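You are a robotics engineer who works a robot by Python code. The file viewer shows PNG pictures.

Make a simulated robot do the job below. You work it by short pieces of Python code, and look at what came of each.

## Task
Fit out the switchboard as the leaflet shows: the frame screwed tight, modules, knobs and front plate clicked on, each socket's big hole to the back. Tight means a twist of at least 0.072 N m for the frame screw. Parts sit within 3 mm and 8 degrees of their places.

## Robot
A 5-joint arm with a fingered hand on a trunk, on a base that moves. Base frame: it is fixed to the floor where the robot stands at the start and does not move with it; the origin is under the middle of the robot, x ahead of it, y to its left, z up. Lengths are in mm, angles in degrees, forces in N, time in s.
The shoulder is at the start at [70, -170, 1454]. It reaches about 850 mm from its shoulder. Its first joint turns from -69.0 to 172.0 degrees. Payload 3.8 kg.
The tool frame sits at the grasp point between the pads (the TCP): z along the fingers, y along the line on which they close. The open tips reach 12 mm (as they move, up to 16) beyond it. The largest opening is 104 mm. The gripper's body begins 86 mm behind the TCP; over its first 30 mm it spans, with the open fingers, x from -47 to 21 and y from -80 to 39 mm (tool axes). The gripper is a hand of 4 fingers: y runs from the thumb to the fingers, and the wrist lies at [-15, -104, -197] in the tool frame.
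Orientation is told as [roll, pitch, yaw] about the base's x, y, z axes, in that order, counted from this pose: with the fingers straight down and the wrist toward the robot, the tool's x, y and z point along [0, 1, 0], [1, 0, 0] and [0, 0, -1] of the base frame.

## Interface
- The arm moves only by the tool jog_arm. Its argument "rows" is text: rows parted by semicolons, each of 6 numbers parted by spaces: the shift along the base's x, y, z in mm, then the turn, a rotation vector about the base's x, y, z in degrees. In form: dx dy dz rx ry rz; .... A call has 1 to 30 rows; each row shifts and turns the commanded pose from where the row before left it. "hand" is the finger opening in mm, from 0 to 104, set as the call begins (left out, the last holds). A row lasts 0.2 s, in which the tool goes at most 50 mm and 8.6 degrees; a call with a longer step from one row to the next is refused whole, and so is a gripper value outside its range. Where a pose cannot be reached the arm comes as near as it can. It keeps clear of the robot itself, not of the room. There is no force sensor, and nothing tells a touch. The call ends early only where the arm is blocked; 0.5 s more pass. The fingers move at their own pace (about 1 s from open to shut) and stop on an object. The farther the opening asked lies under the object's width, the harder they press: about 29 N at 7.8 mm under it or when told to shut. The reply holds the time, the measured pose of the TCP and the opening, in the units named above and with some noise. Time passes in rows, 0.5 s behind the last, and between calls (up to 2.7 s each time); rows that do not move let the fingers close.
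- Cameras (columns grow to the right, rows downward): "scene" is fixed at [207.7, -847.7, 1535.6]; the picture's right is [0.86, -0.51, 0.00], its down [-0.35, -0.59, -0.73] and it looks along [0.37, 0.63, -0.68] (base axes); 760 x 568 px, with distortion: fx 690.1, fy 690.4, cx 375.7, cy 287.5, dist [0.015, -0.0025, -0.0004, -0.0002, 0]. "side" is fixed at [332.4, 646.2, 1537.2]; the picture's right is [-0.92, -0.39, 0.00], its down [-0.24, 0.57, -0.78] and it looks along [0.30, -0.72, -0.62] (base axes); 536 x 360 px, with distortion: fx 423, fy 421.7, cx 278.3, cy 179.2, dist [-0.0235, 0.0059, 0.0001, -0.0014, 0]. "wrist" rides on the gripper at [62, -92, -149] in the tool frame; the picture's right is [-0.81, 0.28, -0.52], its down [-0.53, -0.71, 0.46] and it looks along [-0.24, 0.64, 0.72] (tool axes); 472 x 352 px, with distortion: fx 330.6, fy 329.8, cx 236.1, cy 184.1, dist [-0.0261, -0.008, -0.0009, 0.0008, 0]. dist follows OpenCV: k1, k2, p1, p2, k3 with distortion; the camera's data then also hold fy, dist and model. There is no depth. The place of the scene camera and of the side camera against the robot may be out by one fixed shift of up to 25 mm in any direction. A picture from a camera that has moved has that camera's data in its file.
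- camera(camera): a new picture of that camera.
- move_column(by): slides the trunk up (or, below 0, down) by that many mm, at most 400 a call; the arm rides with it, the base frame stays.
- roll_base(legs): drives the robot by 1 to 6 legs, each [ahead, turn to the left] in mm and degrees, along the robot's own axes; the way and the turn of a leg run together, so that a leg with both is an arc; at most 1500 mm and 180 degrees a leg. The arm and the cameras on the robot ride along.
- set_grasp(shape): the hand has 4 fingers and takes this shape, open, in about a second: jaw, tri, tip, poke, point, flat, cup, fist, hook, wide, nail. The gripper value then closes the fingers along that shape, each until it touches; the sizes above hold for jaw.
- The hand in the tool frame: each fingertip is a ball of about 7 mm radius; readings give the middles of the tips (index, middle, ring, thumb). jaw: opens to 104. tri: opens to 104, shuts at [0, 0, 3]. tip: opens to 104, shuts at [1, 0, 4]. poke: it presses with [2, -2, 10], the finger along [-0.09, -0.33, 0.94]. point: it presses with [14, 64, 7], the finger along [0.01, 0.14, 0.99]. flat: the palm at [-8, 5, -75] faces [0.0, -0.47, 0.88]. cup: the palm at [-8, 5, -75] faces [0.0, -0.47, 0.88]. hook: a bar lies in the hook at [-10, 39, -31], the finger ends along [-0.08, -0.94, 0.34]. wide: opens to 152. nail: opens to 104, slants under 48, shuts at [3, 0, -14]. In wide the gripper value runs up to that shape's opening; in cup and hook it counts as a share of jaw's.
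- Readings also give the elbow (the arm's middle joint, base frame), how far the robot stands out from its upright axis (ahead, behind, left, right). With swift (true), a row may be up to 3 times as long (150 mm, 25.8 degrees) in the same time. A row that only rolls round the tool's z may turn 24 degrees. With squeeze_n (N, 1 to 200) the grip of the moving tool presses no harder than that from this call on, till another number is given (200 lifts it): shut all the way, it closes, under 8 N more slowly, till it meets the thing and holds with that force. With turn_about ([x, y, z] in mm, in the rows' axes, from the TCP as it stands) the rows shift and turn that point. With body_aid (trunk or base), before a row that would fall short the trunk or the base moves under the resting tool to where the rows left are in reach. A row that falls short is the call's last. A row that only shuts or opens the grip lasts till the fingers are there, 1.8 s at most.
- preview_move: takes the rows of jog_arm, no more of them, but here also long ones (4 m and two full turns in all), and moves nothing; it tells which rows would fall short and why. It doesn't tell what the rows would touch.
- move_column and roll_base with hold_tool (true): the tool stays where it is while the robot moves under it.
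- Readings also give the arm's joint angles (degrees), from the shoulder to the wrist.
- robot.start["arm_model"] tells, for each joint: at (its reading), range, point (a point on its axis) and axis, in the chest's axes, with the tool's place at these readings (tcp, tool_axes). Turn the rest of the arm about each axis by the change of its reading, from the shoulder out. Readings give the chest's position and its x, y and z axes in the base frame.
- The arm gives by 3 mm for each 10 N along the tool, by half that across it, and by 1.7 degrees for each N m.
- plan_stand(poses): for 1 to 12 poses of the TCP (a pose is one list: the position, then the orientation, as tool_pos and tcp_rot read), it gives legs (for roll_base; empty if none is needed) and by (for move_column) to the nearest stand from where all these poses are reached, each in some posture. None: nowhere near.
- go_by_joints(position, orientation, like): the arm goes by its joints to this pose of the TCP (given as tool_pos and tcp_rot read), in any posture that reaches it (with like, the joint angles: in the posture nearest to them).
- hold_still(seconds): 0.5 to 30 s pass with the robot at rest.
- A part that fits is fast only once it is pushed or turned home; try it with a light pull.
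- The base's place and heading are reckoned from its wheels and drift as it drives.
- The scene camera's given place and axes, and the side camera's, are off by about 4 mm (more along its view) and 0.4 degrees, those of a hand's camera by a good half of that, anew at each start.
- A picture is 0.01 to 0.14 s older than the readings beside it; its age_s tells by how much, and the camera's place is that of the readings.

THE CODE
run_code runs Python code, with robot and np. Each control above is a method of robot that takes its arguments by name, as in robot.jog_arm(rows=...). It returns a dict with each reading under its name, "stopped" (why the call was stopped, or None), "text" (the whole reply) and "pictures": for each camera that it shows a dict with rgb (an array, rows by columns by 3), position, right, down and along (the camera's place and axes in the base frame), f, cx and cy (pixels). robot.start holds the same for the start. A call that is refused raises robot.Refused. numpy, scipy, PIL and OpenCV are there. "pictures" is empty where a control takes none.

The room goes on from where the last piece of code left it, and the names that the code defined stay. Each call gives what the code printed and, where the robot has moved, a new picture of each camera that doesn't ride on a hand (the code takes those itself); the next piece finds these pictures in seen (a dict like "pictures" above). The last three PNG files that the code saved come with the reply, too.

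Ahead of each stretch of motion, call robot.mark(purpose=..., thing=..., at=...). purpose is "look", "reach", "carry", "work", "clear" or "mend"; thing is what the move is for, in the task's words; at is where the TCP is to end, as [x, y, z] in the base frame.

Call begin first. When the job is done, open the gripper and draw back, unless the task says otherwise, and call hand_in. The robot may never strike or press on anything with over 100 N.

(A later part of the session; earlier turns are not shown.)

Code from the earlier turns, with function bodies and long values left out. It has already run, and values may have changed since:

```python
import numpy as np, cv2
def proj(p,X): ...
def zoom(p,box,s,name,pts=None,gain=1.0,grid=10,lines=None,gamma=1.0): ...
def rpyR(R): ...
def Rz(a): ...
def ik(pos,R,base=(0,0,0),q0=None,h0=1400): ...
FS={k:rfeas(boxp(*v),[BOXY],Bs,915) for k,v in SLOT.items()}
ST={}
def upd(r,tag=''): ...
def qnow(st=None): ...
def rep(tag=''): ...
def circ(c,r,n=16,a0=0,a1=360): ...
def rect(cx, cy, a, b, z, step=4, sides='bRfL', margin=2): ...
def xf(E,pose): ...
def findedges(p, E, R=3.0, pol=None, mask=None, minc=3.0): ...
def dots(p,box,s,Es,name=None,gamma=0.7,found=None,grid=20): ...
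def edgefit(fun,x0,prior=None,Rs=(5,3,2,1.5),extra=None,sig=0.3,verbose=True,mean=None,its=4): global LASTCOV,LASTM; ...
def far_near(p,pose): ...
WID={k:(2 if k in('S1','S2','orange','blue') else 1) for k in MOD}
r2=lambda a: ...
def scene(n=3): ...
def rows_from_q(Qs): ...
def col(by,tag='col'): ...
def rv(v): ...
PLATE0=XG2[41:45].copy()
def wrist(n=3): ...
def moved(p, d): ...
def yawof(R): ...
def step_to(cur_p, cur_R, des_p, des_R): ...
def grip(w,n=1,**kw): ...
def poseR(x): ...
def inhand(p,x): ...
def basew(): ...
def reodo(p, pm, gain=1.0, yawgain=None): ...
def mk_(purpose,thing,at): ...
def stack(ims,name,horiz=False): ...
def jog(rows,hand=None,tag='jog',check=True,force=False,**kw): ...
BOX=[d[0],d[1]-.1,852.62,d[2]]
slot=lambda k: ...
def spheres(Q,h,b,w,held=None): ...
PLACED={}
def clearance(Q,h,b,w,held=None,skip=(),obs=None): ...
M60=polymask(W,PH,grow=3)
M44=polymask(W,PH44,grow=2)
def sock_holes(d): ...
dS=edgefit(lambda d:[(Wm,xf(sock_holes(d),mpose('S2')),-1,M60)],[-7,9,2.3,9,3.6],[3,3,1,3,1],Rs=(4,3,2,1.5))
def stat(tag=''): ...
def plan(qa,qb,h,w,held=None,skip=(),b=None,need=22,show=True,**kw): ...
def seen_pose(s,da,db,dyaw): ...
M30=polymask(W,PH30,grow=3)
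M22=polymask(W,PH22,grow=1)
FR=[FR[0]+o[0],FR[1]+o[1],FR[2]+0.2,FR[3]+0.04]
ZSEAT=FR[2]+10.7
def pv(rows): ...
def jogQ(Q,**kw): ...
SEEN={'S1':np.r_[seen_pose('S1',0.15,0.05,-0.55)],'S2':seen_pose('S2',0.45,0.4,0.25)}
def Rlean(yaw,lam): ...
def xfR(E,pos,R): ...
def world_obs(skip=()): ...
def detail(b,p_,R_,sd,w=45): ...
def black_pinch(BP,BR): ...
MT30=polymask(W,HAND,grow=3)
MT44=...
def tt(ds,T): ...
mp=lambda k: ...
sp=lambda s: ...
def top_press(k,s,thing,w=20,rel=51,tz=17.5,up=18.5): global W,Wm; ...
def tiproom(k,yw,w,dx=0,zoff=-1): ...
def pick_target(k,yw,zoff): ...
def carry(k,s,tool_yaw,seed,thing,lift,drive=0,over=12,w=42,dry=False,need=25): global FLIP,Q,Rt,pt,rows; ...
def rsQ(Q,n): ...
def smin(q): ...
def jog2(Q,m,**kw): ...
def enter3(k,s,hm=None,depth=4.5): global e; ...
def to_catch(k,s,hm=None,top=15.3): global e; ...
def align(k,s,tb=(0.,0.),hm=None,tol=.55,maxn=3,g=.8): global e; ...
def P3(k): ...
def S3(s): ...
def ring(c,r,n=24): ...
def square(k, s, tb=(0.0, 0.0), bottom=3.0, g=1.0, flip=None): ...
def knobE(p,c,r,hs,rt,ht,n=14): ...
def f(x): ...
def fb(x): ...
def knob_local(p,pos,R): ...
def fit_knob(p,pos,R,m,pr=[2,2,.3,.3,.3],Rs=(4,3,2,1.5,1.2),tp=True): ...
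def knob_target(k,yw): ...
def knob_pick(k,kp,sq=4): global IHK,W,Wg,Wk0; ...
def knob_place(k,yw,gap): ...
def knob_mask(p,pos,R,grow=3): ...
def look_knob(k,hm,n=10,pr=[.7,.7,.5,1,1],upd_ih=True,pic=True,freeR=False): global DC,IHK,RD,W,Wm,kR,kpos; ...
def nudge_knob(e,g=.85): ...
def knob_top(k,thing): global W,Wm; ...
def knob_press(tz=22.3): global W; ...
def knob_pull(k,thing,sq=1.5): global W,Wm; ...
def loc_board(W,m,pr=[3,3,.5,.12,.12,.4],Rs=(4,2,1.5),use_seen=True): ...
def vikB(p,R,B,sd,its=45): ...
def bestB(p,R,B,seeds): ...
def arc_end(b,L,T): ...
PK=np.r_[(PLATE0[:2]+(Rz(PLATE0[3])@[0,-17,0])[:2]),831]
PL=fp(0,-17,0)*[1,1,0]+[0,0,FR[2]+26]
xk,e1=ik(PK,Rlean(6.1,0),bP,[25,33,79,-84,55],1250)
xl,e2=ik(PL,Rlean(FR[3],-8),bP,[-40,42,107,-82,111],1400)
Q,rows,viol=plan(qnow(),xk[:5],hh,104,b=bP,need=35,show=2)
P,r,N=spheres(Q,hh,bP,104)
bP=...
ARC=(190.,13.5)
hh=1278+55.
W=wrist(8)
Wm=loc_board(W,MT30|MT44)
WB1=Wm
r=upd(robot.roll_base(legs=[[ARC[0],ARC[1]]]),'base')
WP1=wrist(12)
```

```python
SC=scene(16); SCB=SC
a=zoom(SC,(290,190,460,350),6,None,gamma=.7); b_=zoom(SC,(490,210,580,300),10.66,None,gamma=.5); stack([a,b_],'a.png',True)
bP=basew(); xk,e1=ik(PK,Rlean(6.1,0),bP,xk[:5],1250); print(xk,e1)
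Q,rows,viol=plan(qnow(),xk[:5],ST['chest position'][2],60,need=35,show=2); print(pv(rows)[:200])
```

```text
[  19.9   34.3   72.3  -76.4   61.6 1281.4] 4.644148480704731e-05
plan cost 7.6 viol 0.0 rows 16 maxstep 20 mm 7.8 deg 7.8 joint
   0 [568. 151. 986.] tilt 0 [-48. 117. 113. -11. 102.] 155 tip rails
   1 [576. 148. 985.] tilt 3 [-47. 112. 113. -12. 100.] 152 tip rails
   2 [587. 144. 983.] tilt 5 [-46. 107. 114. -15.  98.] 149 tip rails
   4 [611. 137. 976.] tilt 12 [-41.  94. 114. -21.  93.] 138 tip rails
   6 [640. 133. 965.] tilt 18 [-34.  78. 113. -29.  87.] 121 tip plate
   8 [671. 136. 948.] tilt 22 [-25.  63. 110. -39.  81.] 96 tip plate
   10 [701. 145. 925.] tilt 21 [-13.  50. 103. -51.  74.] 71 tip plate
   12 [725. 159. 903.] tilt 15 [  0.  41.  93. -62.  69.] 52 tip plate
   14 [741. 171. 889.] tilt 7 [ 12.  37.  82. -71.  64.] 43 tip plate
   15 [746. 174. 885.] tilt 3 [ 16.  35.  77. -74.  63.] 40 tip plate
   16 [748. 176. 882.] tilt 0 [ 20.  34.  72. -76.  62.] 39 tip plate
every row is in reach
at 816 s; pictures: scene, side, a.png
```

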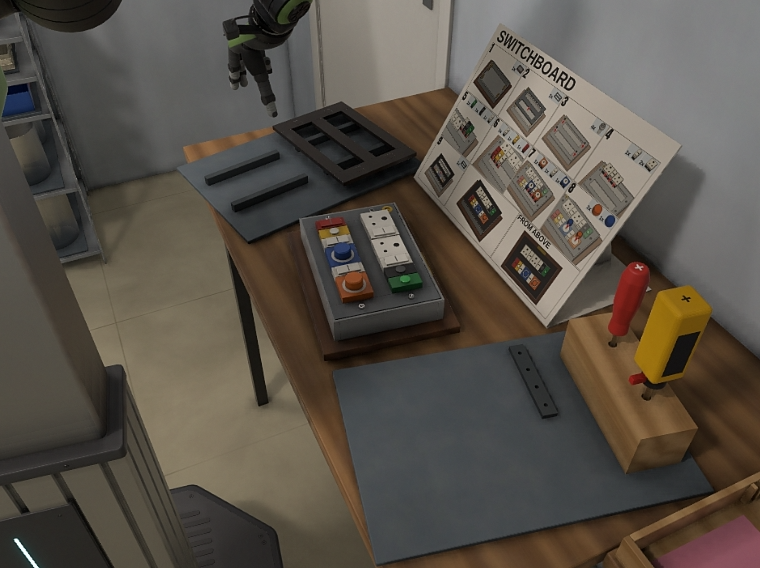

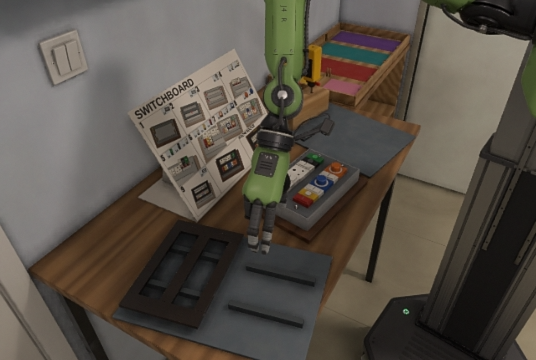

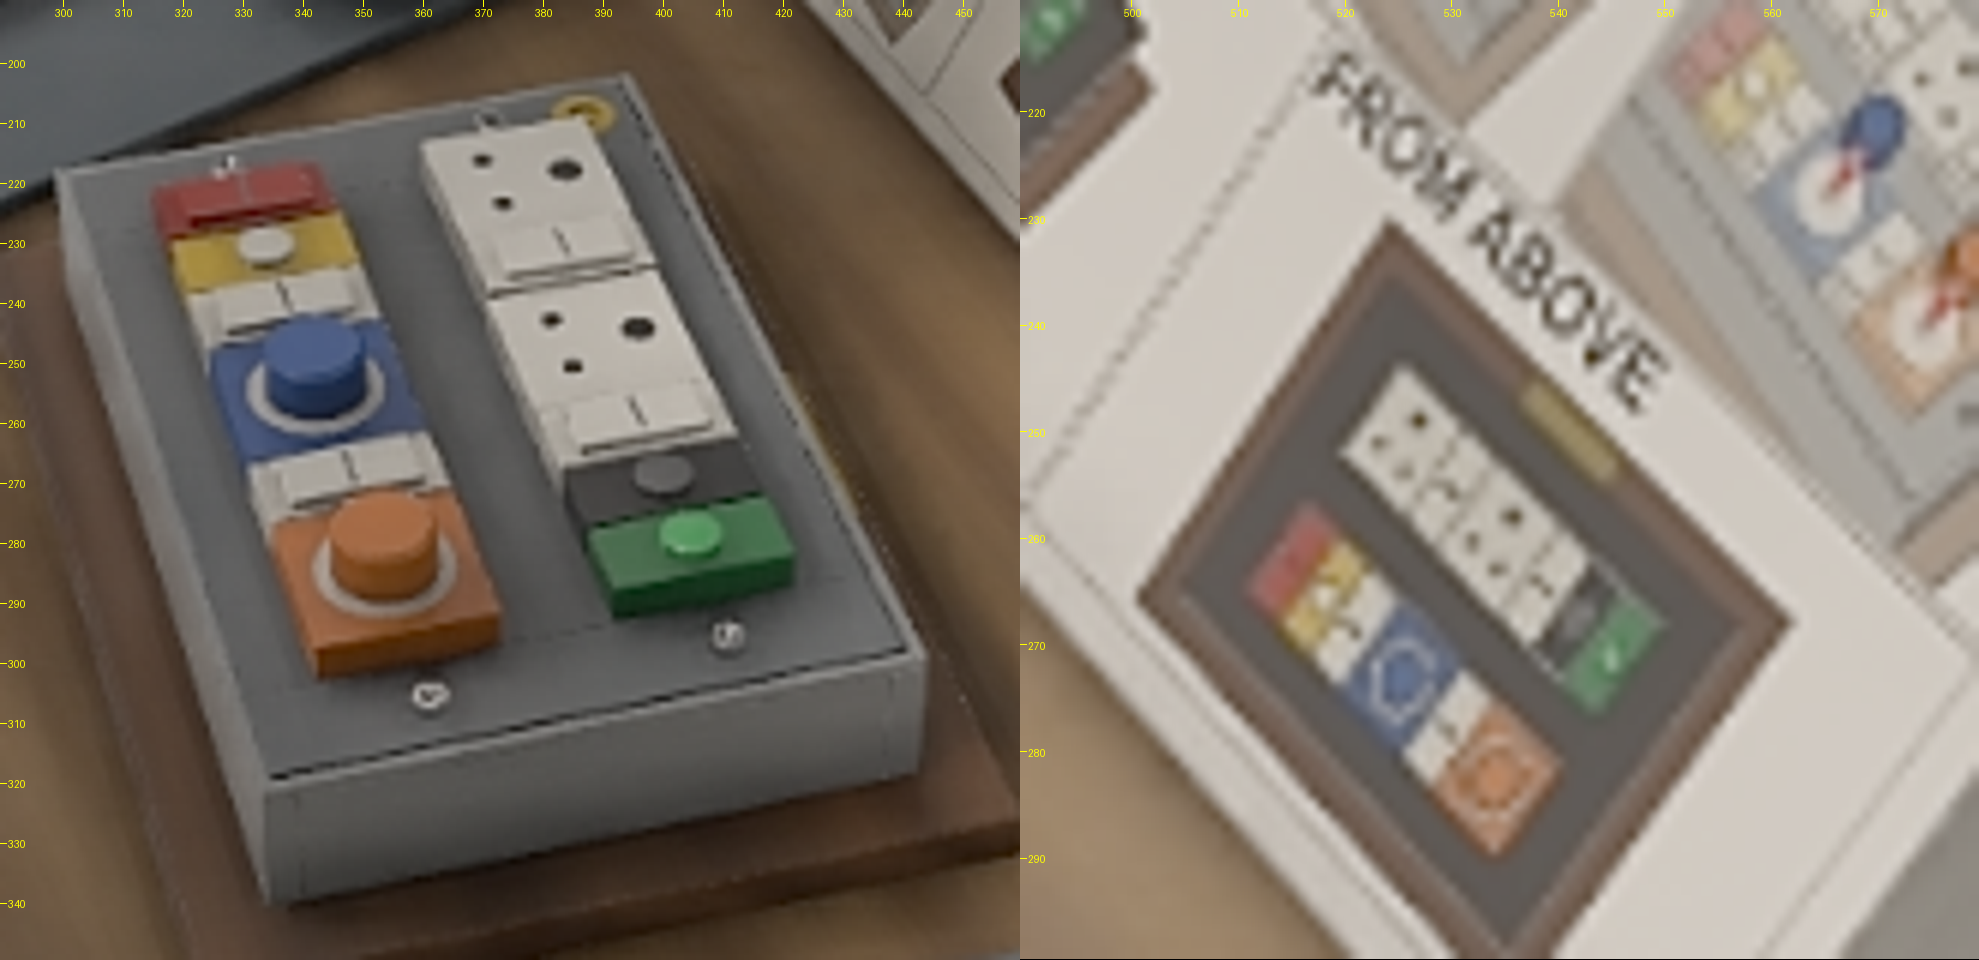

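```python
jogQ(Q,hand=43,squeeze_n=16); rep()
WP2=wrist(14); zoom(WP2,(0,0,472,352),3,'a.png',gamma=.5)
```

```text
t 821.9 tcp [743.7, 182.1, 880.0] [-0.1, 0.2, 6.3] gap 43.3 q [ 20.1  34.2  71.9 -76.3  61.6] h 1332.3 base [ 111.6 -193.4   75.4] model err [ 0.4 -0.  -0.3] [0.01, -0.0, 0.03]
at 822 s; pictures: scene, side, a.png
```

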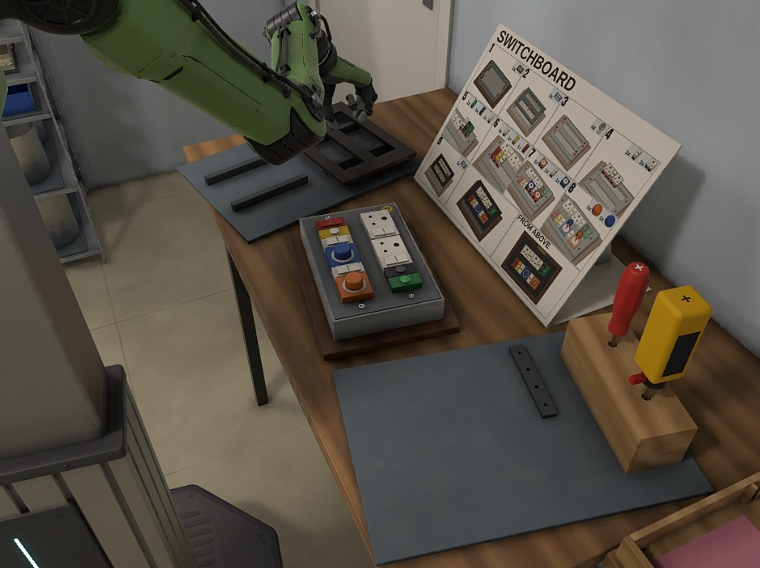

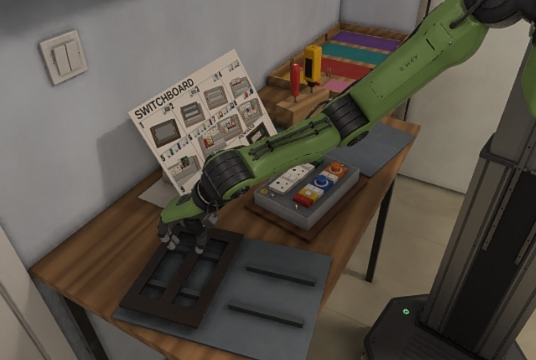

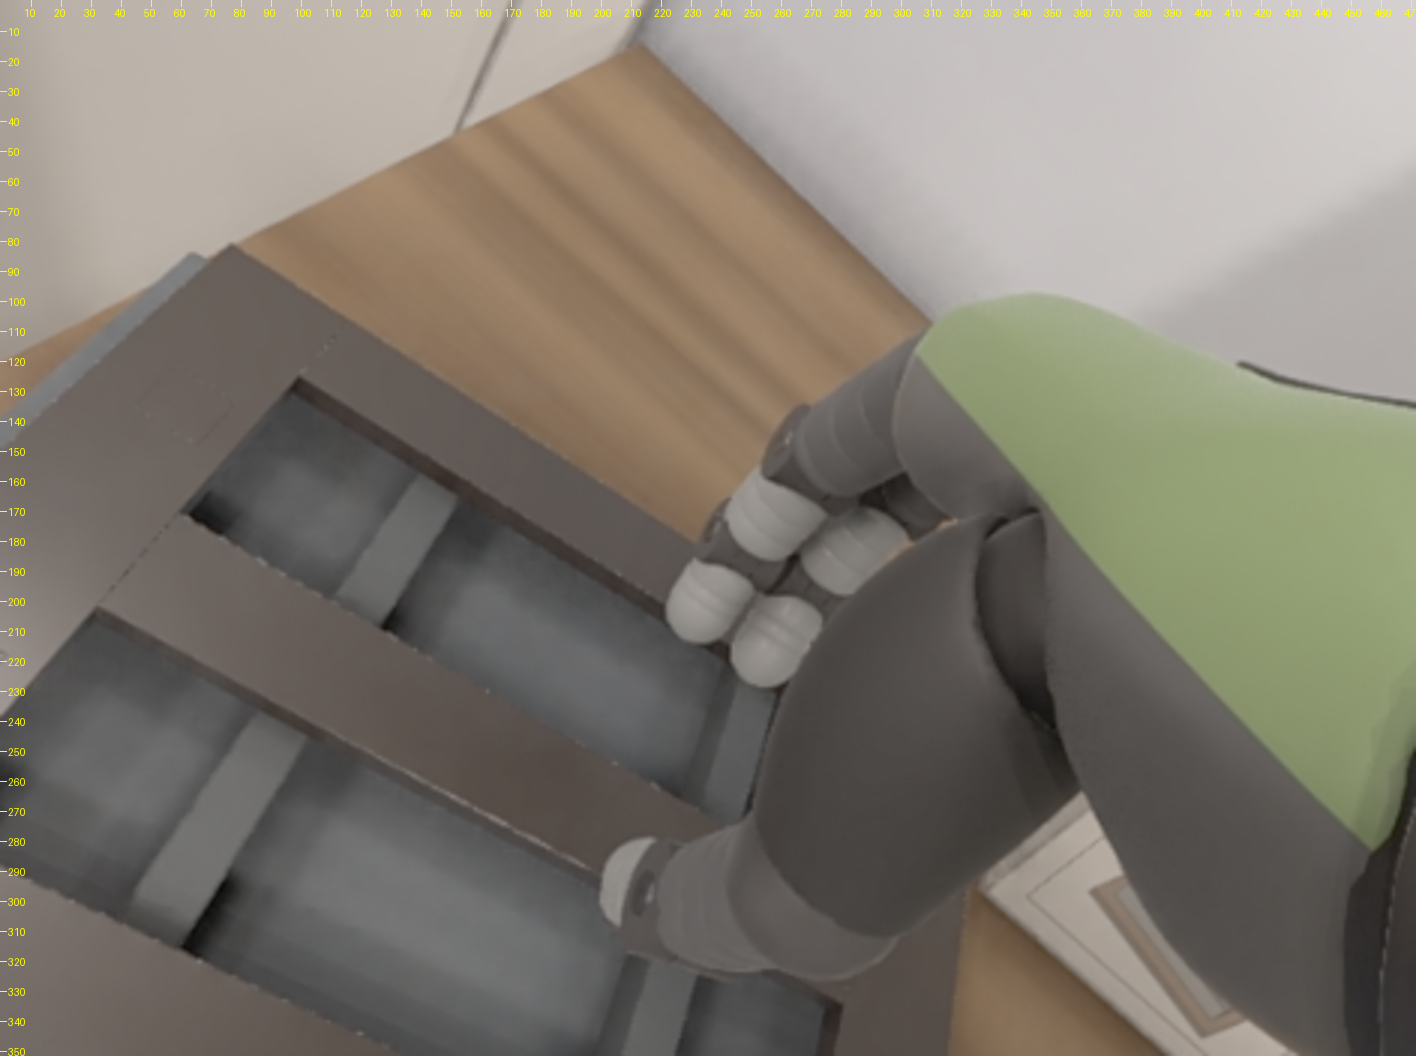

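```python
def line(p0,p1,step=4,trim=2.5):
    p0=np.array(p0,float); p1=np.array(p1,float); L=np.linalg.norm(p1-p0); u=(p1-p0)/L; n=max(2,int((L-2*trim)/step)+1); s=np.linspace(trim,L-trim,n)
    return np.c_[p0+s[:,None]*u,np.tile(u,(n,1))]
PD0=np.array([83,122.75,13,59,90.5,7.]); NPT={}
def lineN(p0,p1,n,trim=3):
    p0=np.array(p0,float); p1=np.array(p1,float); L=np.linalg.norm(p1-p0); u=(p1-p0)/L; s=np.linspace(trim,L-trim,n); return np.c_[p0+s[:,None]*u,np.tile(u,(n,1))]
def plate_lines(D,cam):
    # cam: camera position in the plate's axes; returns named edges: top edges, and the lower edges of the walls that face the camera
    A,Bh,a1,a2,wl,T=D; o={}
    for s in (1,-1):
        o['outA%+d'%s]=lineN((s*A,-Bh,0),(s*A,Bh,0),50); o['outB%+d'%s]=lineN((-A,s*Bh,0),(A,s*Bh,0),34)
        if s*cam[0]>A: o['outA%+d_low'%s]=lineN((s*A,-Bh,-T),(s*A,Bh,-T),50)
        if s*cam[1]>Bh: o['outB%+d_low'%s]=lineN((-A,s*Bh,-T),(A,s*Bh,-T),34)
        for nm_,a,nrm in (('in',s*a1,s),('out',s*a2,-s)):
            o['w%s%+d'%(nm_,s)]=lineN((a,-wl,0),(a,wl,0),44)
            if nrm*(cam[0]-a)>0: o['w%s%+d_low'%(nm_,s)]=lineN((a,-wl+4,-T),(a,wl-4,-T),44)
        for t in (1,-1):
            o['wend%+d%+d'%(s,t)]=lineN((s*a1,t*wl,0),(s*a2,t*wl,0),12)
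            if -t*(cam[1]-t*wl)>0: o['wend%+d%+d_low'%(s,t)]=lineN((s*a1+s*4,t*wl,-T),(s*a2-s*4,t*wl,-T),10)
    return o
def pl_E(p,x,D,low=True):
    R=poseR(np.r_[x,np.zeros(6-len(x))]); cam=R.T@(np.array(p['position'])-x[:3]); o=plate_lines(D,cam); return {k:xfR(v,x[:3],R) for k,v in o.items() if low or 'low' not in k}
x0=PLATE0.copy()
x=edgefit(lambda x:[(WP2,np.vstack(list(pl_E(WP2,x,PD0,False).values())),0,M44|M60)],x0,[4,4,.5,1],Rs=(8,6,4,3,2)); print(r2(x))
dots(WP2,(0,60,340,352),4,list(pl_E(WP2,x,PD0).values()),'a.png',gamma=.5); XP=x
```

```text
fit [(166, 138)]
[747.31, 193.12, 830.83, 6.42]
at 822 s; pictures: a.png
```

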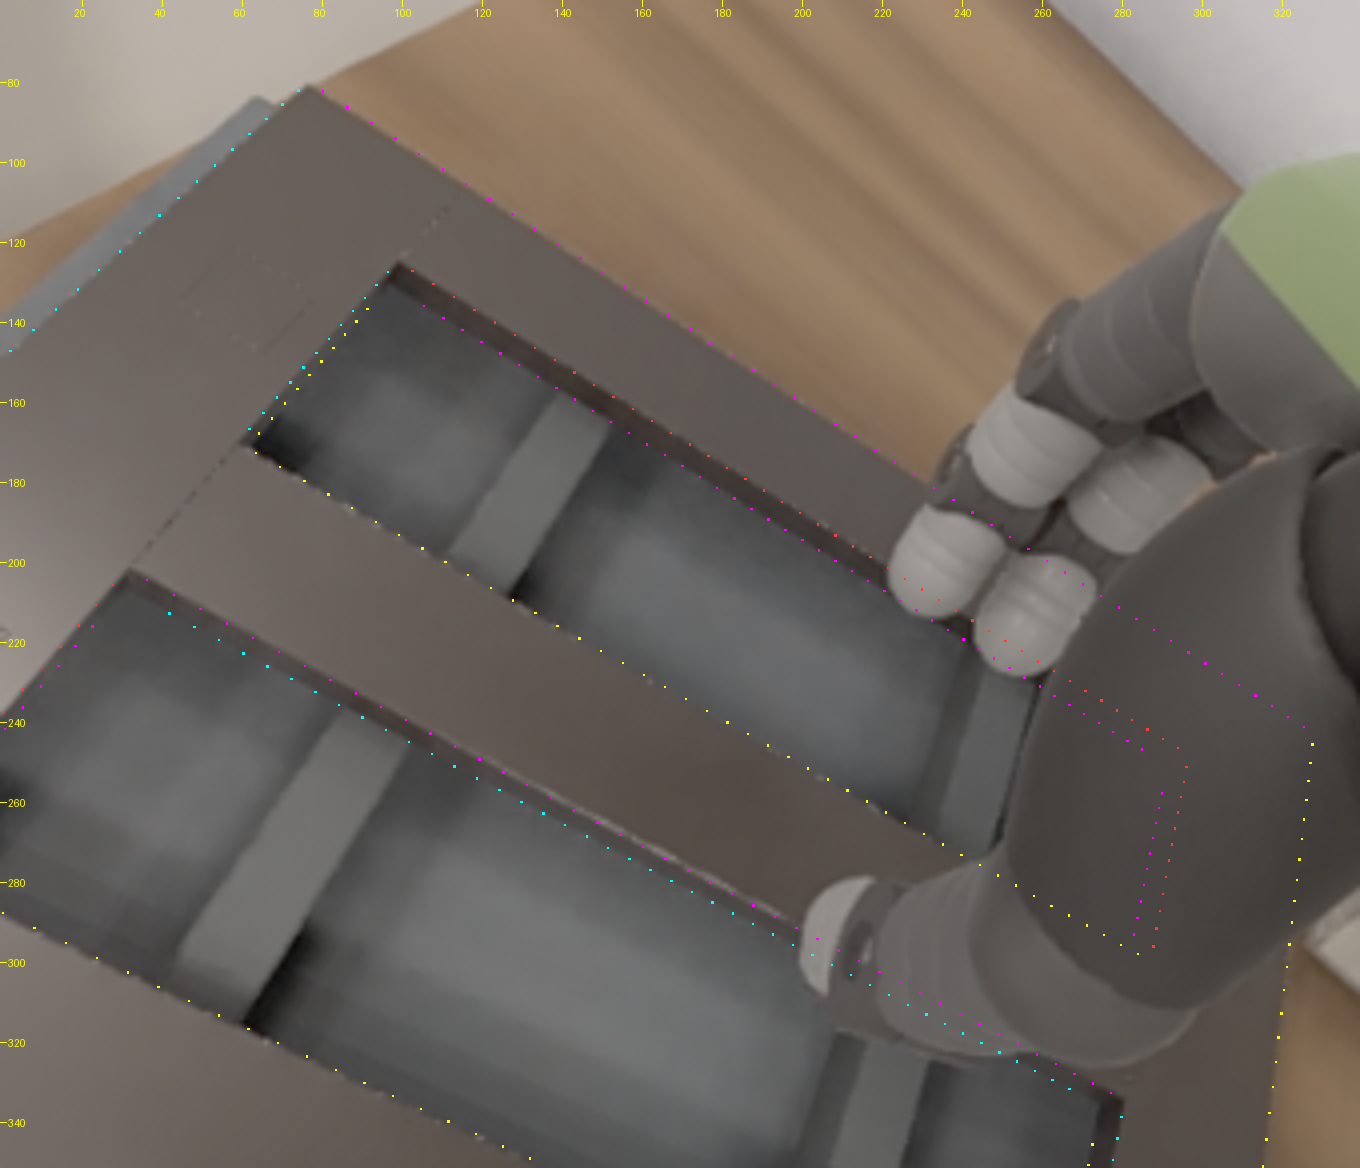

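```python
SKIP=('wend+1+1_low','wend-1+1_low')
def pl_all(p,x,D): return np.vstack([v for k,v in pl_E(p,x,D).items() if k not in SKIP])
MP=M44|M60
z0=np.r_[XP,0,0,PD0]; z0[-1]=6.2
z=edgefit(lambda z:[(WP2,pl_all(WP2,z[:6],z[6:]),0,MP)],z0,[2,2,1.5,1,.2,.2,1,1,1,1,1,1],Rs=(2,1.5,1.2,1.2),extra=lambda z:np.array([((z[8]+z[9])/2-36)/.03])); print(r2(z),r2(np.sqrt(np.diag(LASTCOV))))
for k,E in pl_E(WP2,z[:6],z[6:]).items():
    q,n,ok,b=findedges(WP2,E,1.5,0,MP)
    if ok.sum()>3: r=((proj(WP2,E[ok,:3])-q[ok])*n[ok]).sum(1); print(k,ok.sum(),'med %.2f sd %.2f'%(np.median(r),r.std()))
P_=proj(WP2,pl_all(WP2,z[:6],z[6:])[:,:3])
stack([zoom(WP2,(20,110,130,230),8,None,gamma=.45,pts=P_),zoom(WP2,(20,110,130,230),8,None,gamma=.45)],'a.png',True)
```

```text
fit [(220, 210)]
[747.15, 193.1, 831.09, 6.37, 0.03, 0.06, 82.62, 122.61, 12.74, 59.26, 90.5, 7.34] [0.13, 0.12, 0.28, 0.05, 0.08, 0.12, 0.12, 0.18, 0.03, 0.06, 0.16, 0.1]
outA+1 27 med -0.02 sd 0.11
outB+1 15 med -0.01 sd 0.33
win+1 25 med 0.20 sd 0.31
wout+1 25 med -0.00 sd 0.09
wout+1_low 33 med -0.06 sd 0.46
wend+1+1 12 med -0.08 sd 0.07
wend+1+1_low 6 med 0.28 sd 0.04
outB-1 7 med 0.09 sd 0.17
win-1 28 med -0.11 sd 0.26
win-1_low 23 med 0.10 sd 0.12
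wout-1 17 med -0.14 sd 0.34
wend-1+1 6 med -0.07 sd 0.03
at 822 s; pictures: a.png
```

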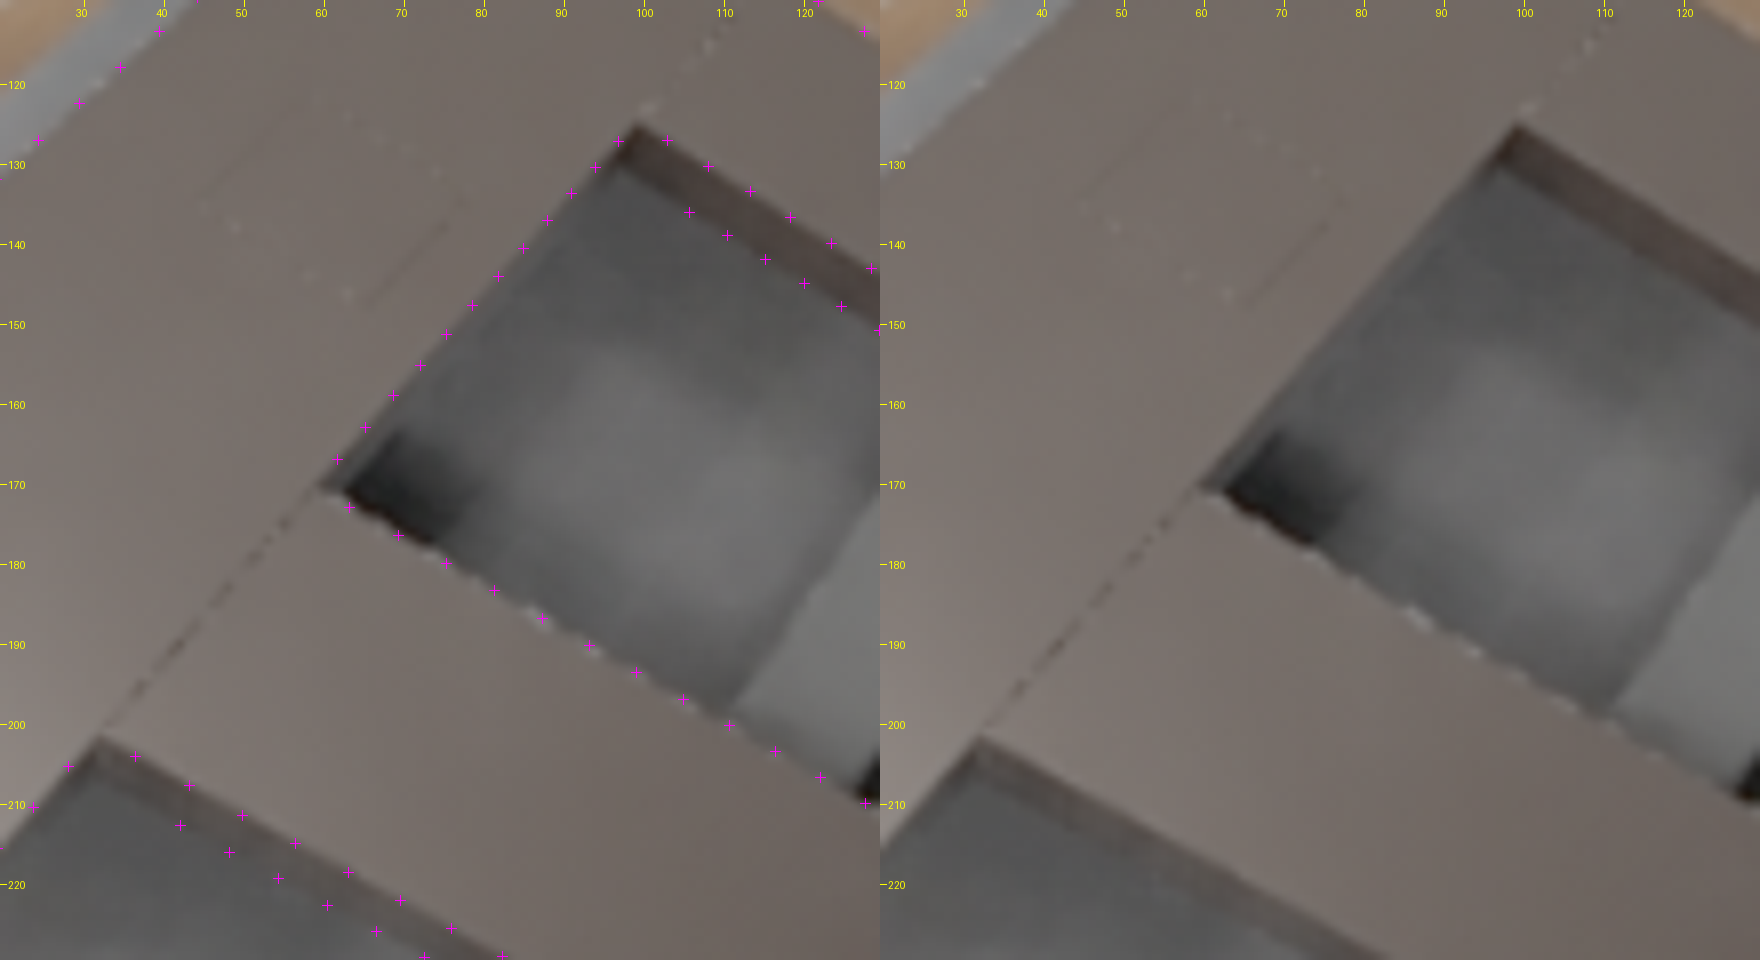

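```python
PD=np.array([82.7,122.65,12.75,59.25,90.5,7.3]); XP=np.r_[z[:4],0,0]; GB=-17.
Rg=Rlean(XP[3],0); pg=XP[:3]+Rz(XP[3])@[0.2,GB,0]
print('off',r2(WP2['tR'].T@(pg-WP2['tp'])),'yaw',r2(yawof(WP2['tR'])-XP[3]),rpyR(WP2['tR']), ST['fingertips'])
qa,qb,dh,er=step_to(WP2['tp'],WP2['tR'],pg,Rg); print(qb-qa,dh,er)
```

```text
off [-1.44, 0.51, 48.71] yaw -0.35 [-0.1  0.3  6. ] [[7.8, 29.0, 3.4], [-9.8, 29.3, 3.8], [-25.2, -6.6, -55.2], [0.2, -28.9, 2.9]]
[-0.5  0.1  0.   0.7  0. ] -46.26374613087114 0.014158808479066101
at 822 s; pictures: none, as the robot has not moved
```

```python
q=qnow(); jog(rows_from_q(np.array([q,q+(qb-qa)])))
W=wrist(3); col(XP[2]+0.3-W['tp'][2]); stat()
def fit_plate(p,x0,m,pr=[2,2,1.5,1,.3,.3],Rs=(4,3,2,1.5,1.2),low=True):
    x=edgefit(lambda x:[(p,np.vstack([v for k,v in pl_E(p,x,PD,low).items() if k not in SKIP]),0,m)],np.r_[x0,np.zeros(6-len(x0))],pr,Rs=Rs); print('plate',r2(x),'sd',r2(np.sqrt(np.diag(LASTCOV)))); return x
WP3=wrist(12); x=fit_plate(WP3,XP,MP); print('tcp in plate',r2(poseR(x).T@(WP3['tp']-x[:3])),'yaw',r2(yawof(WP3['tR'])-x[3]))
dots(WP3,(0,20,400,352),3.5,[pl_all(WP3,x,PD)],'a.png',gamma=.5)
```

```text
t 823.8 z 831.6 rot [0.1, -0.2, 6.5] gap 43.3 tips [7.8, 29.0, 3.4] [-9.8, 29.3, 3.8] [0.2, -28.9, 2.9] trunk 202.0
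fit [(199, 185)]
plate [746.83, 192.54, 831.37, 6.28, 0.02, 0.14] sd [0.05, 0.07, 0.07, 0.04, 0.05, 0.06]
tcp in plate [0.4, -16.41, 0.8] yaw -0.02
at 824 s; pictures: scene, side, a.png
```

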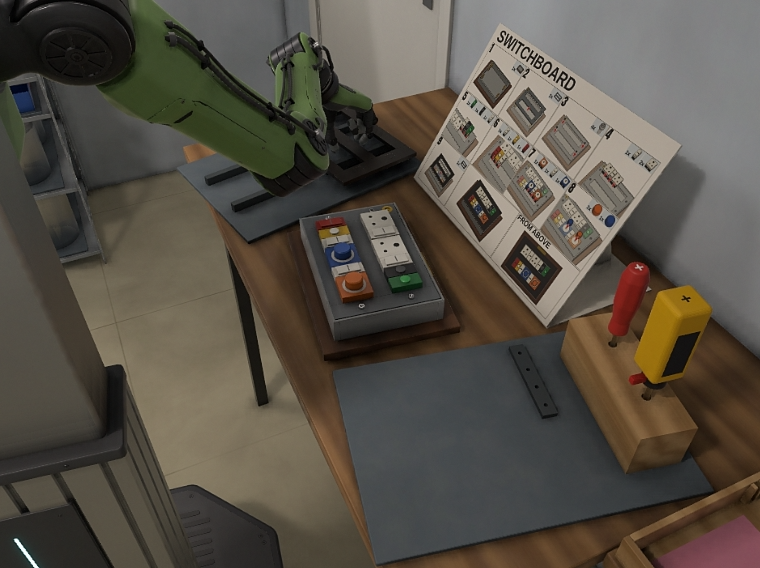

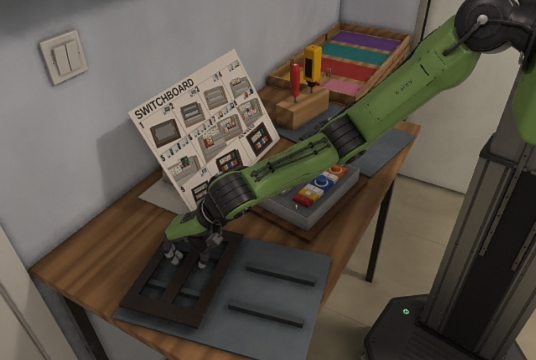

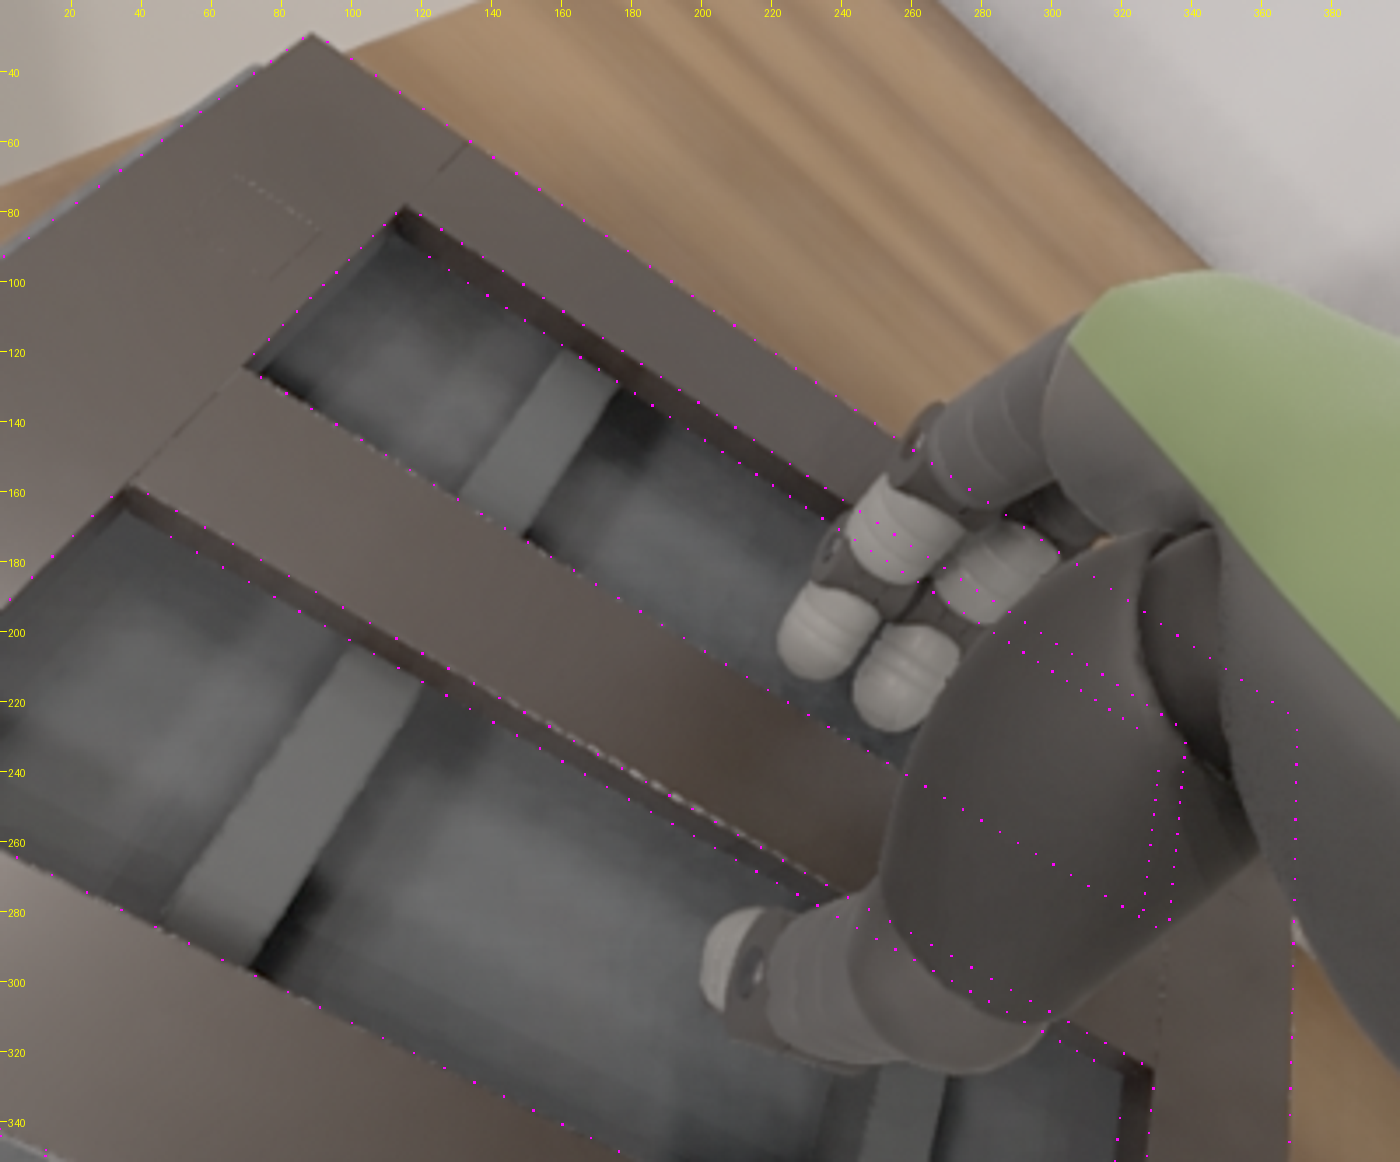

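```python
col(-1.0); grip(0,1,squeeze_n=14)
MG=M22|M30
WP4=wrist(12); x=fit_plate(WP4,x,MG); print('tcp in plate',r2(poseR(x).T@(WP4['tp']-x[:3])),'yaw',r2(yawof(WP4['tR'])-x[3])); IHP=inhand(WP4,x); XP4=x
dots(WP4,(0,20,400,352),3.5,[pl_all(WP4,x,PD)],'a.png',gamma=.5)
```

```text
grip 0 gap 22.5 tips [[9.0, 16.6, 3.7], [-9.2, 16.9, 3.9], [-25.2, -6.8, -56.4], [0.3, -19.0, 3.0]] t 825.8
fit [(187, 176)]
plate [747.56, 192.78, 831.04, 6.5, 0.01, 0.16] sd [0.05, 0.06, 0.07, 0.04, 0.05, 0.06]
tcp in plate [0.67, -16.77, -0.66] yaw -0.29
at 826 s; pictures: scene, side, a.png
```

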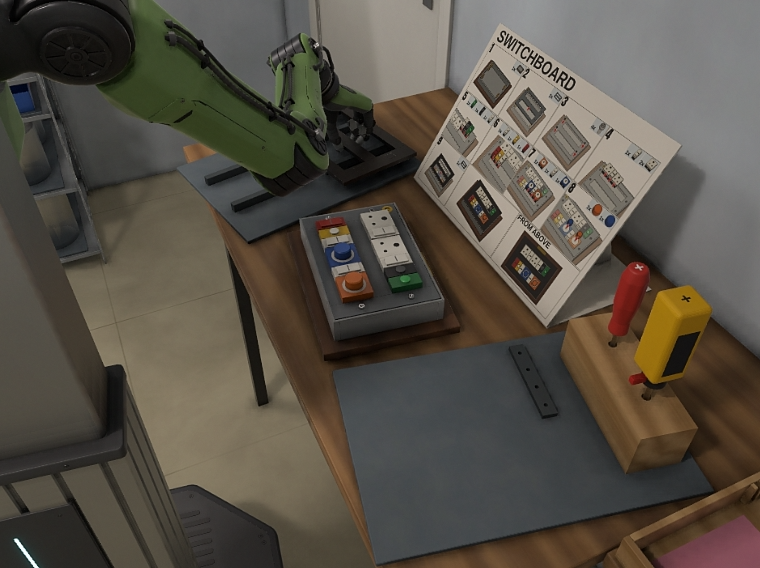

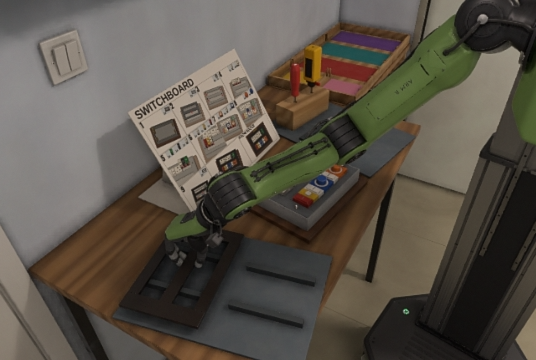

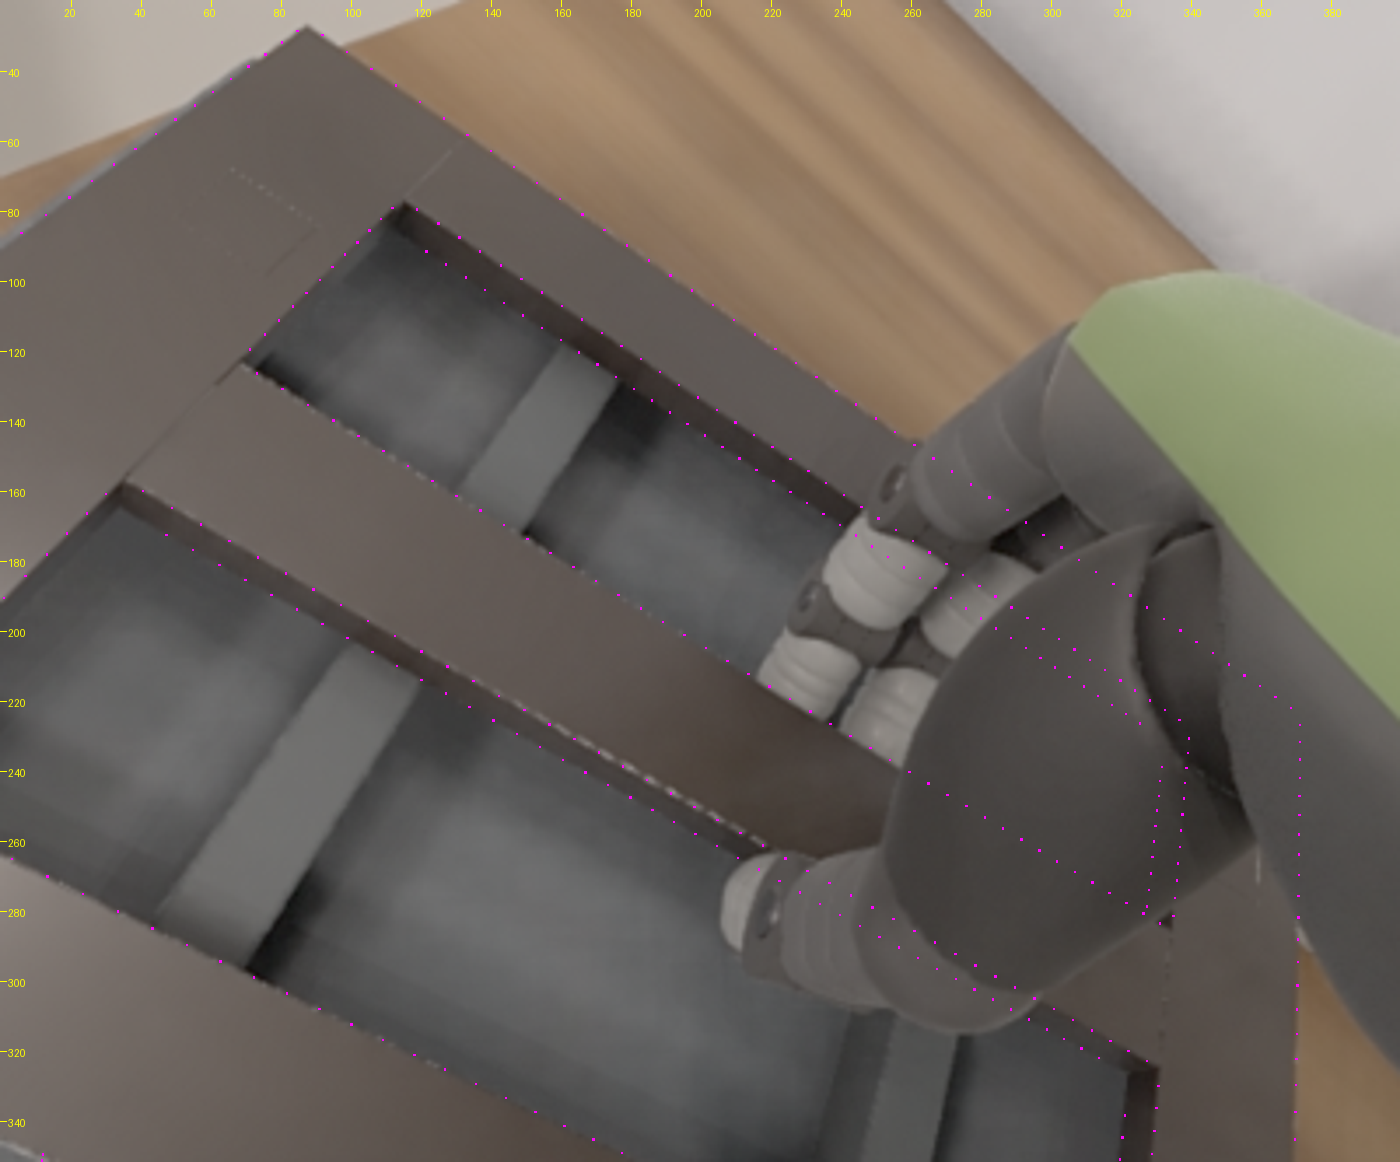

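```python
ORDER=['S2','Wa','S1','Wb','black','green','red','yellow','Wc','blue','Wd','orange']
def modtopE(p,s,da,db):
    k=PLACED[s]; x=seen_pose(s,da,db,0); w=22.5*WID[k]-.64; E=[rect(0,0,45,w,0,2.5,'bf')]
    if s in ('S2','red'): E.append(rect(0,0,45,w,0,3,'L'))
    if s in ('green','orange'): E.append(rect(0,0,45,w,0,3,'R'))
    if k[0]=='S': E.append(sock_holes(dS))
    if k in ('blue','orange'):
        a=np.degrees(np.arctan2(*(np.array(p['position'])-x[:3])[1::-1]))-FR[3]; E.append(circ((0,0,.3),16.95,16,a-95,a+95))
    far,near=far_near(p,x)
    low=''.join(c for c in near if c in 'bf' or (c=='L' and s in ('S2','red')) or (c=='R' and s in ('green','orange')))
    if low and k not in ('black',): E.append(rect(0,0,45,w,-10.4,2.5,low))
    return xf(np.vstack(E),x)
def fit_offsets(p,m,prc,names=ORDER,Rs=(2.5,2,1.5,1.2)):
    n=len(names); Eb=xf(rect(0,0,160,240,0,3),BOX)
    def fun(z):
        q=moved(p,z[:6]) if 'tp' in p else shiftcam(p,z[:6]); return [(q,Eb,1,m)]+[(q,modtopE(p,s,*z[6+2*i:8+2*i]),0,m) for i,s in enumerate(names)]
    z=edgefit(fun,np.zeros(6+2*n),list(prc)+[.7]*(2*n),Rs=Rs); sd=np.sqrt(np.diag(LASTCOV)); print(r2(z[:6]))
    for i,s in enumerate(names): print(s,r2(z[6+2*i:8+2*i]),r2(sd[6+2*i:8+2*i]),'was',r2((Rz(-FR[3])@np.r_[SEEN[s][:2]-slot(s)[:2],0])[:2]))
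    return z,fun(z)
def shiftcam(p,d):
    q=dict(p); c=np.array(FR[:3]); R=rv(d[3:]); q['position']=c+R@(np.array(p['position'])-c)+d[:3]
    for k in ('right','down','along'): q[k]=R@np.array(p[k])
    return q
zS,FS=fit_offsets(SCB,None,[3,3,.5,.1,.1,.3]); dots(FS[0][0],(290,190,460,350),7,[f_[1] for f_ in FS],'a.png',gamma=.6)
zW,FW=fit_offsets(WB1,MT30|MT44,[2,2,1,.2,.2,.3]); dots(FW[0][0],(70,160,290,352),6,[f_[1] for f_ in FW],'b.png',gamma=.6)
```

```text
fit (823, 745)
[0.01, -0.25, 0.05, -0.05, 0.01, -0.05]
S2 [0.55, 0.76] [0.1, 0.18] was [0.45, 0.4]
Traceback (most recent call last):
  File "code493", line 24, in <module>
    zS,FS=fit_offsets(SCB,None,[3,3,.5,.1,.1,.3]); dots(FS[0][0],(290,190,460,350),7,[f_[1] for f_ in FS],'a.png',gamma=.6)
          ~~~~~~~~~~~^^^^^^^^^^^^^^^^^^^^^^^^^^^^
  File "code493", line 18, in fit_offsets
    for i,s in enumerate(names): print(s,r2(z[6+2*i:8+2*i]),r2(sd[6+2*i:8+2*i]),'was',r2((Rz(-FR[3])@np.r_[SEEN[s][:2]-slot(s)[:2],0])[:2]))
                                                                                                           ~~~~^^^
KeyError: 'Wa'
at 826 s; pictures: none, as the robot has not moved
```

```python
def fit_offsets(p,m,prc,names=ORDER,Rs=(2.5,2,1.5,1.2)):
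    n=len(names); Eb=xf(rect(0,0,160,240,0,3),BOX)
    def fun(z):
        q=moved(p,z[:6]) if 'tp' in p else shiftcam(p,z[:6]); return [(q,Eb,1,m)]+[(q,modtopE(p,s,*z[6+2*i:8+2*i]),0,m) for i,s in enumerate(names)]
    z=edgefit(fun,np.zeros(6+2*n),list(prc)+[.7]*(2*n),Rs=Rs); sd=np.sqrt(np.diag(LASTCOV)); print(r2(z[:6]))
    for i,s in enumerate(names): print(s,r2(z[6+2*i:8+2*i]),r2(sd[6+2*i:8+2*i]),'was',r2((Rz(-FR[3])@np.r_[SEEN[s][:2]-slot(s)[:2],0])[:2]) if s in SEEN else None)
    return z,fun(z)
zS,FS=fit_offsets(SCB,None,[3,3,.5,.1,.1,.3]); dots(FS[0][0],(290,190,460,350),7,[f_[1] for f_ in FS],'a.png',gamma=.6)
zW,FW=fit_offsets(WB1,MT30|MT44,[2,2,1,.2,.2,.3]); dots(FW[0][0],(70,160,290,352),6,[f_[1] for f_ in FW],'b.png',gamma=.6)
```

```text
fit (823, 745)
[0.01, -0.25, 0.05, -0.05, 0.01, -0.05]
S2 [0.55, 0.76] [0.1, 0.18] was [0.45, 0.4]
Wa [0.62, 0.0] [0.16, 0.7] was None
S1 [-0.36, 0.64] [0.08, 0.18] was [0.3, -0.2]
Wb [-0.21, 0.0] [0.12, 0.7] was [0.93, -1.22]
black [-0.49, 0.0] [0.16, 0.7] was None
green [-0.42, 0.38] [0.13, 0.17] was [0.3, -0.6]
red [-0.73, 0.97] [0.16, 0.25] was [-0.2, -0.7]
yellow [0.07, -0.0] [0.15, 0.7] was [0.35, -0.2]
Wc [-0.56, 0.0] [0.14, 0.7] was [0.0, 0.0]
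blue [-0.37, 0.29] [0.09, 0.23] was [0.05, 0.18]
Wd [-0.38, -0.0] [0.13, 0.7] was [0.3, -0.0]
orange [-0.38, 0.42] [0.1, 0.15] was [0.0, 0.2]
fit (341, 287)
[0.08, 0.04, 0.02, 0.01, 0.03, 0.03]
S2 [1.46, 0.31] [0.13, 0.23] was [0.45, 0.4]
Wa [0.0, 0.0] [0.7, 0.7] was None
S1 [0.43, 0.08] [0.12, 0.29] was [0.3, -0.2]
Wb [0.0, 0.0] [0.7, 0.7] was [0.93, -1.22]
black [0.0, 0.0] [0.7, 0.7] was None
green [0.0, 0.0] [0.7, 0.7] was [0.3, -0.6]
red [0.8, 0.03] [0.13, 0.17] was [-0.2, -0.7]
yellow [1.01, 0.0] [0.11, 0.7] was [0.35, -0.2]
Wc [0.58, -0.0] [0.1, 0.7] was [0.0, 0.0]
blue [0.75, 0.2] [0.08, 0.29] was [0.05, 0.18]
Wd [0.58, 0.0] [0.14, 0.7] was [0.3, -0.0]
orange [1.07, 0.0] [0.14, 0.7] was [0.0, 0.2]
at 826 s; pictures: a.png, b.png
```

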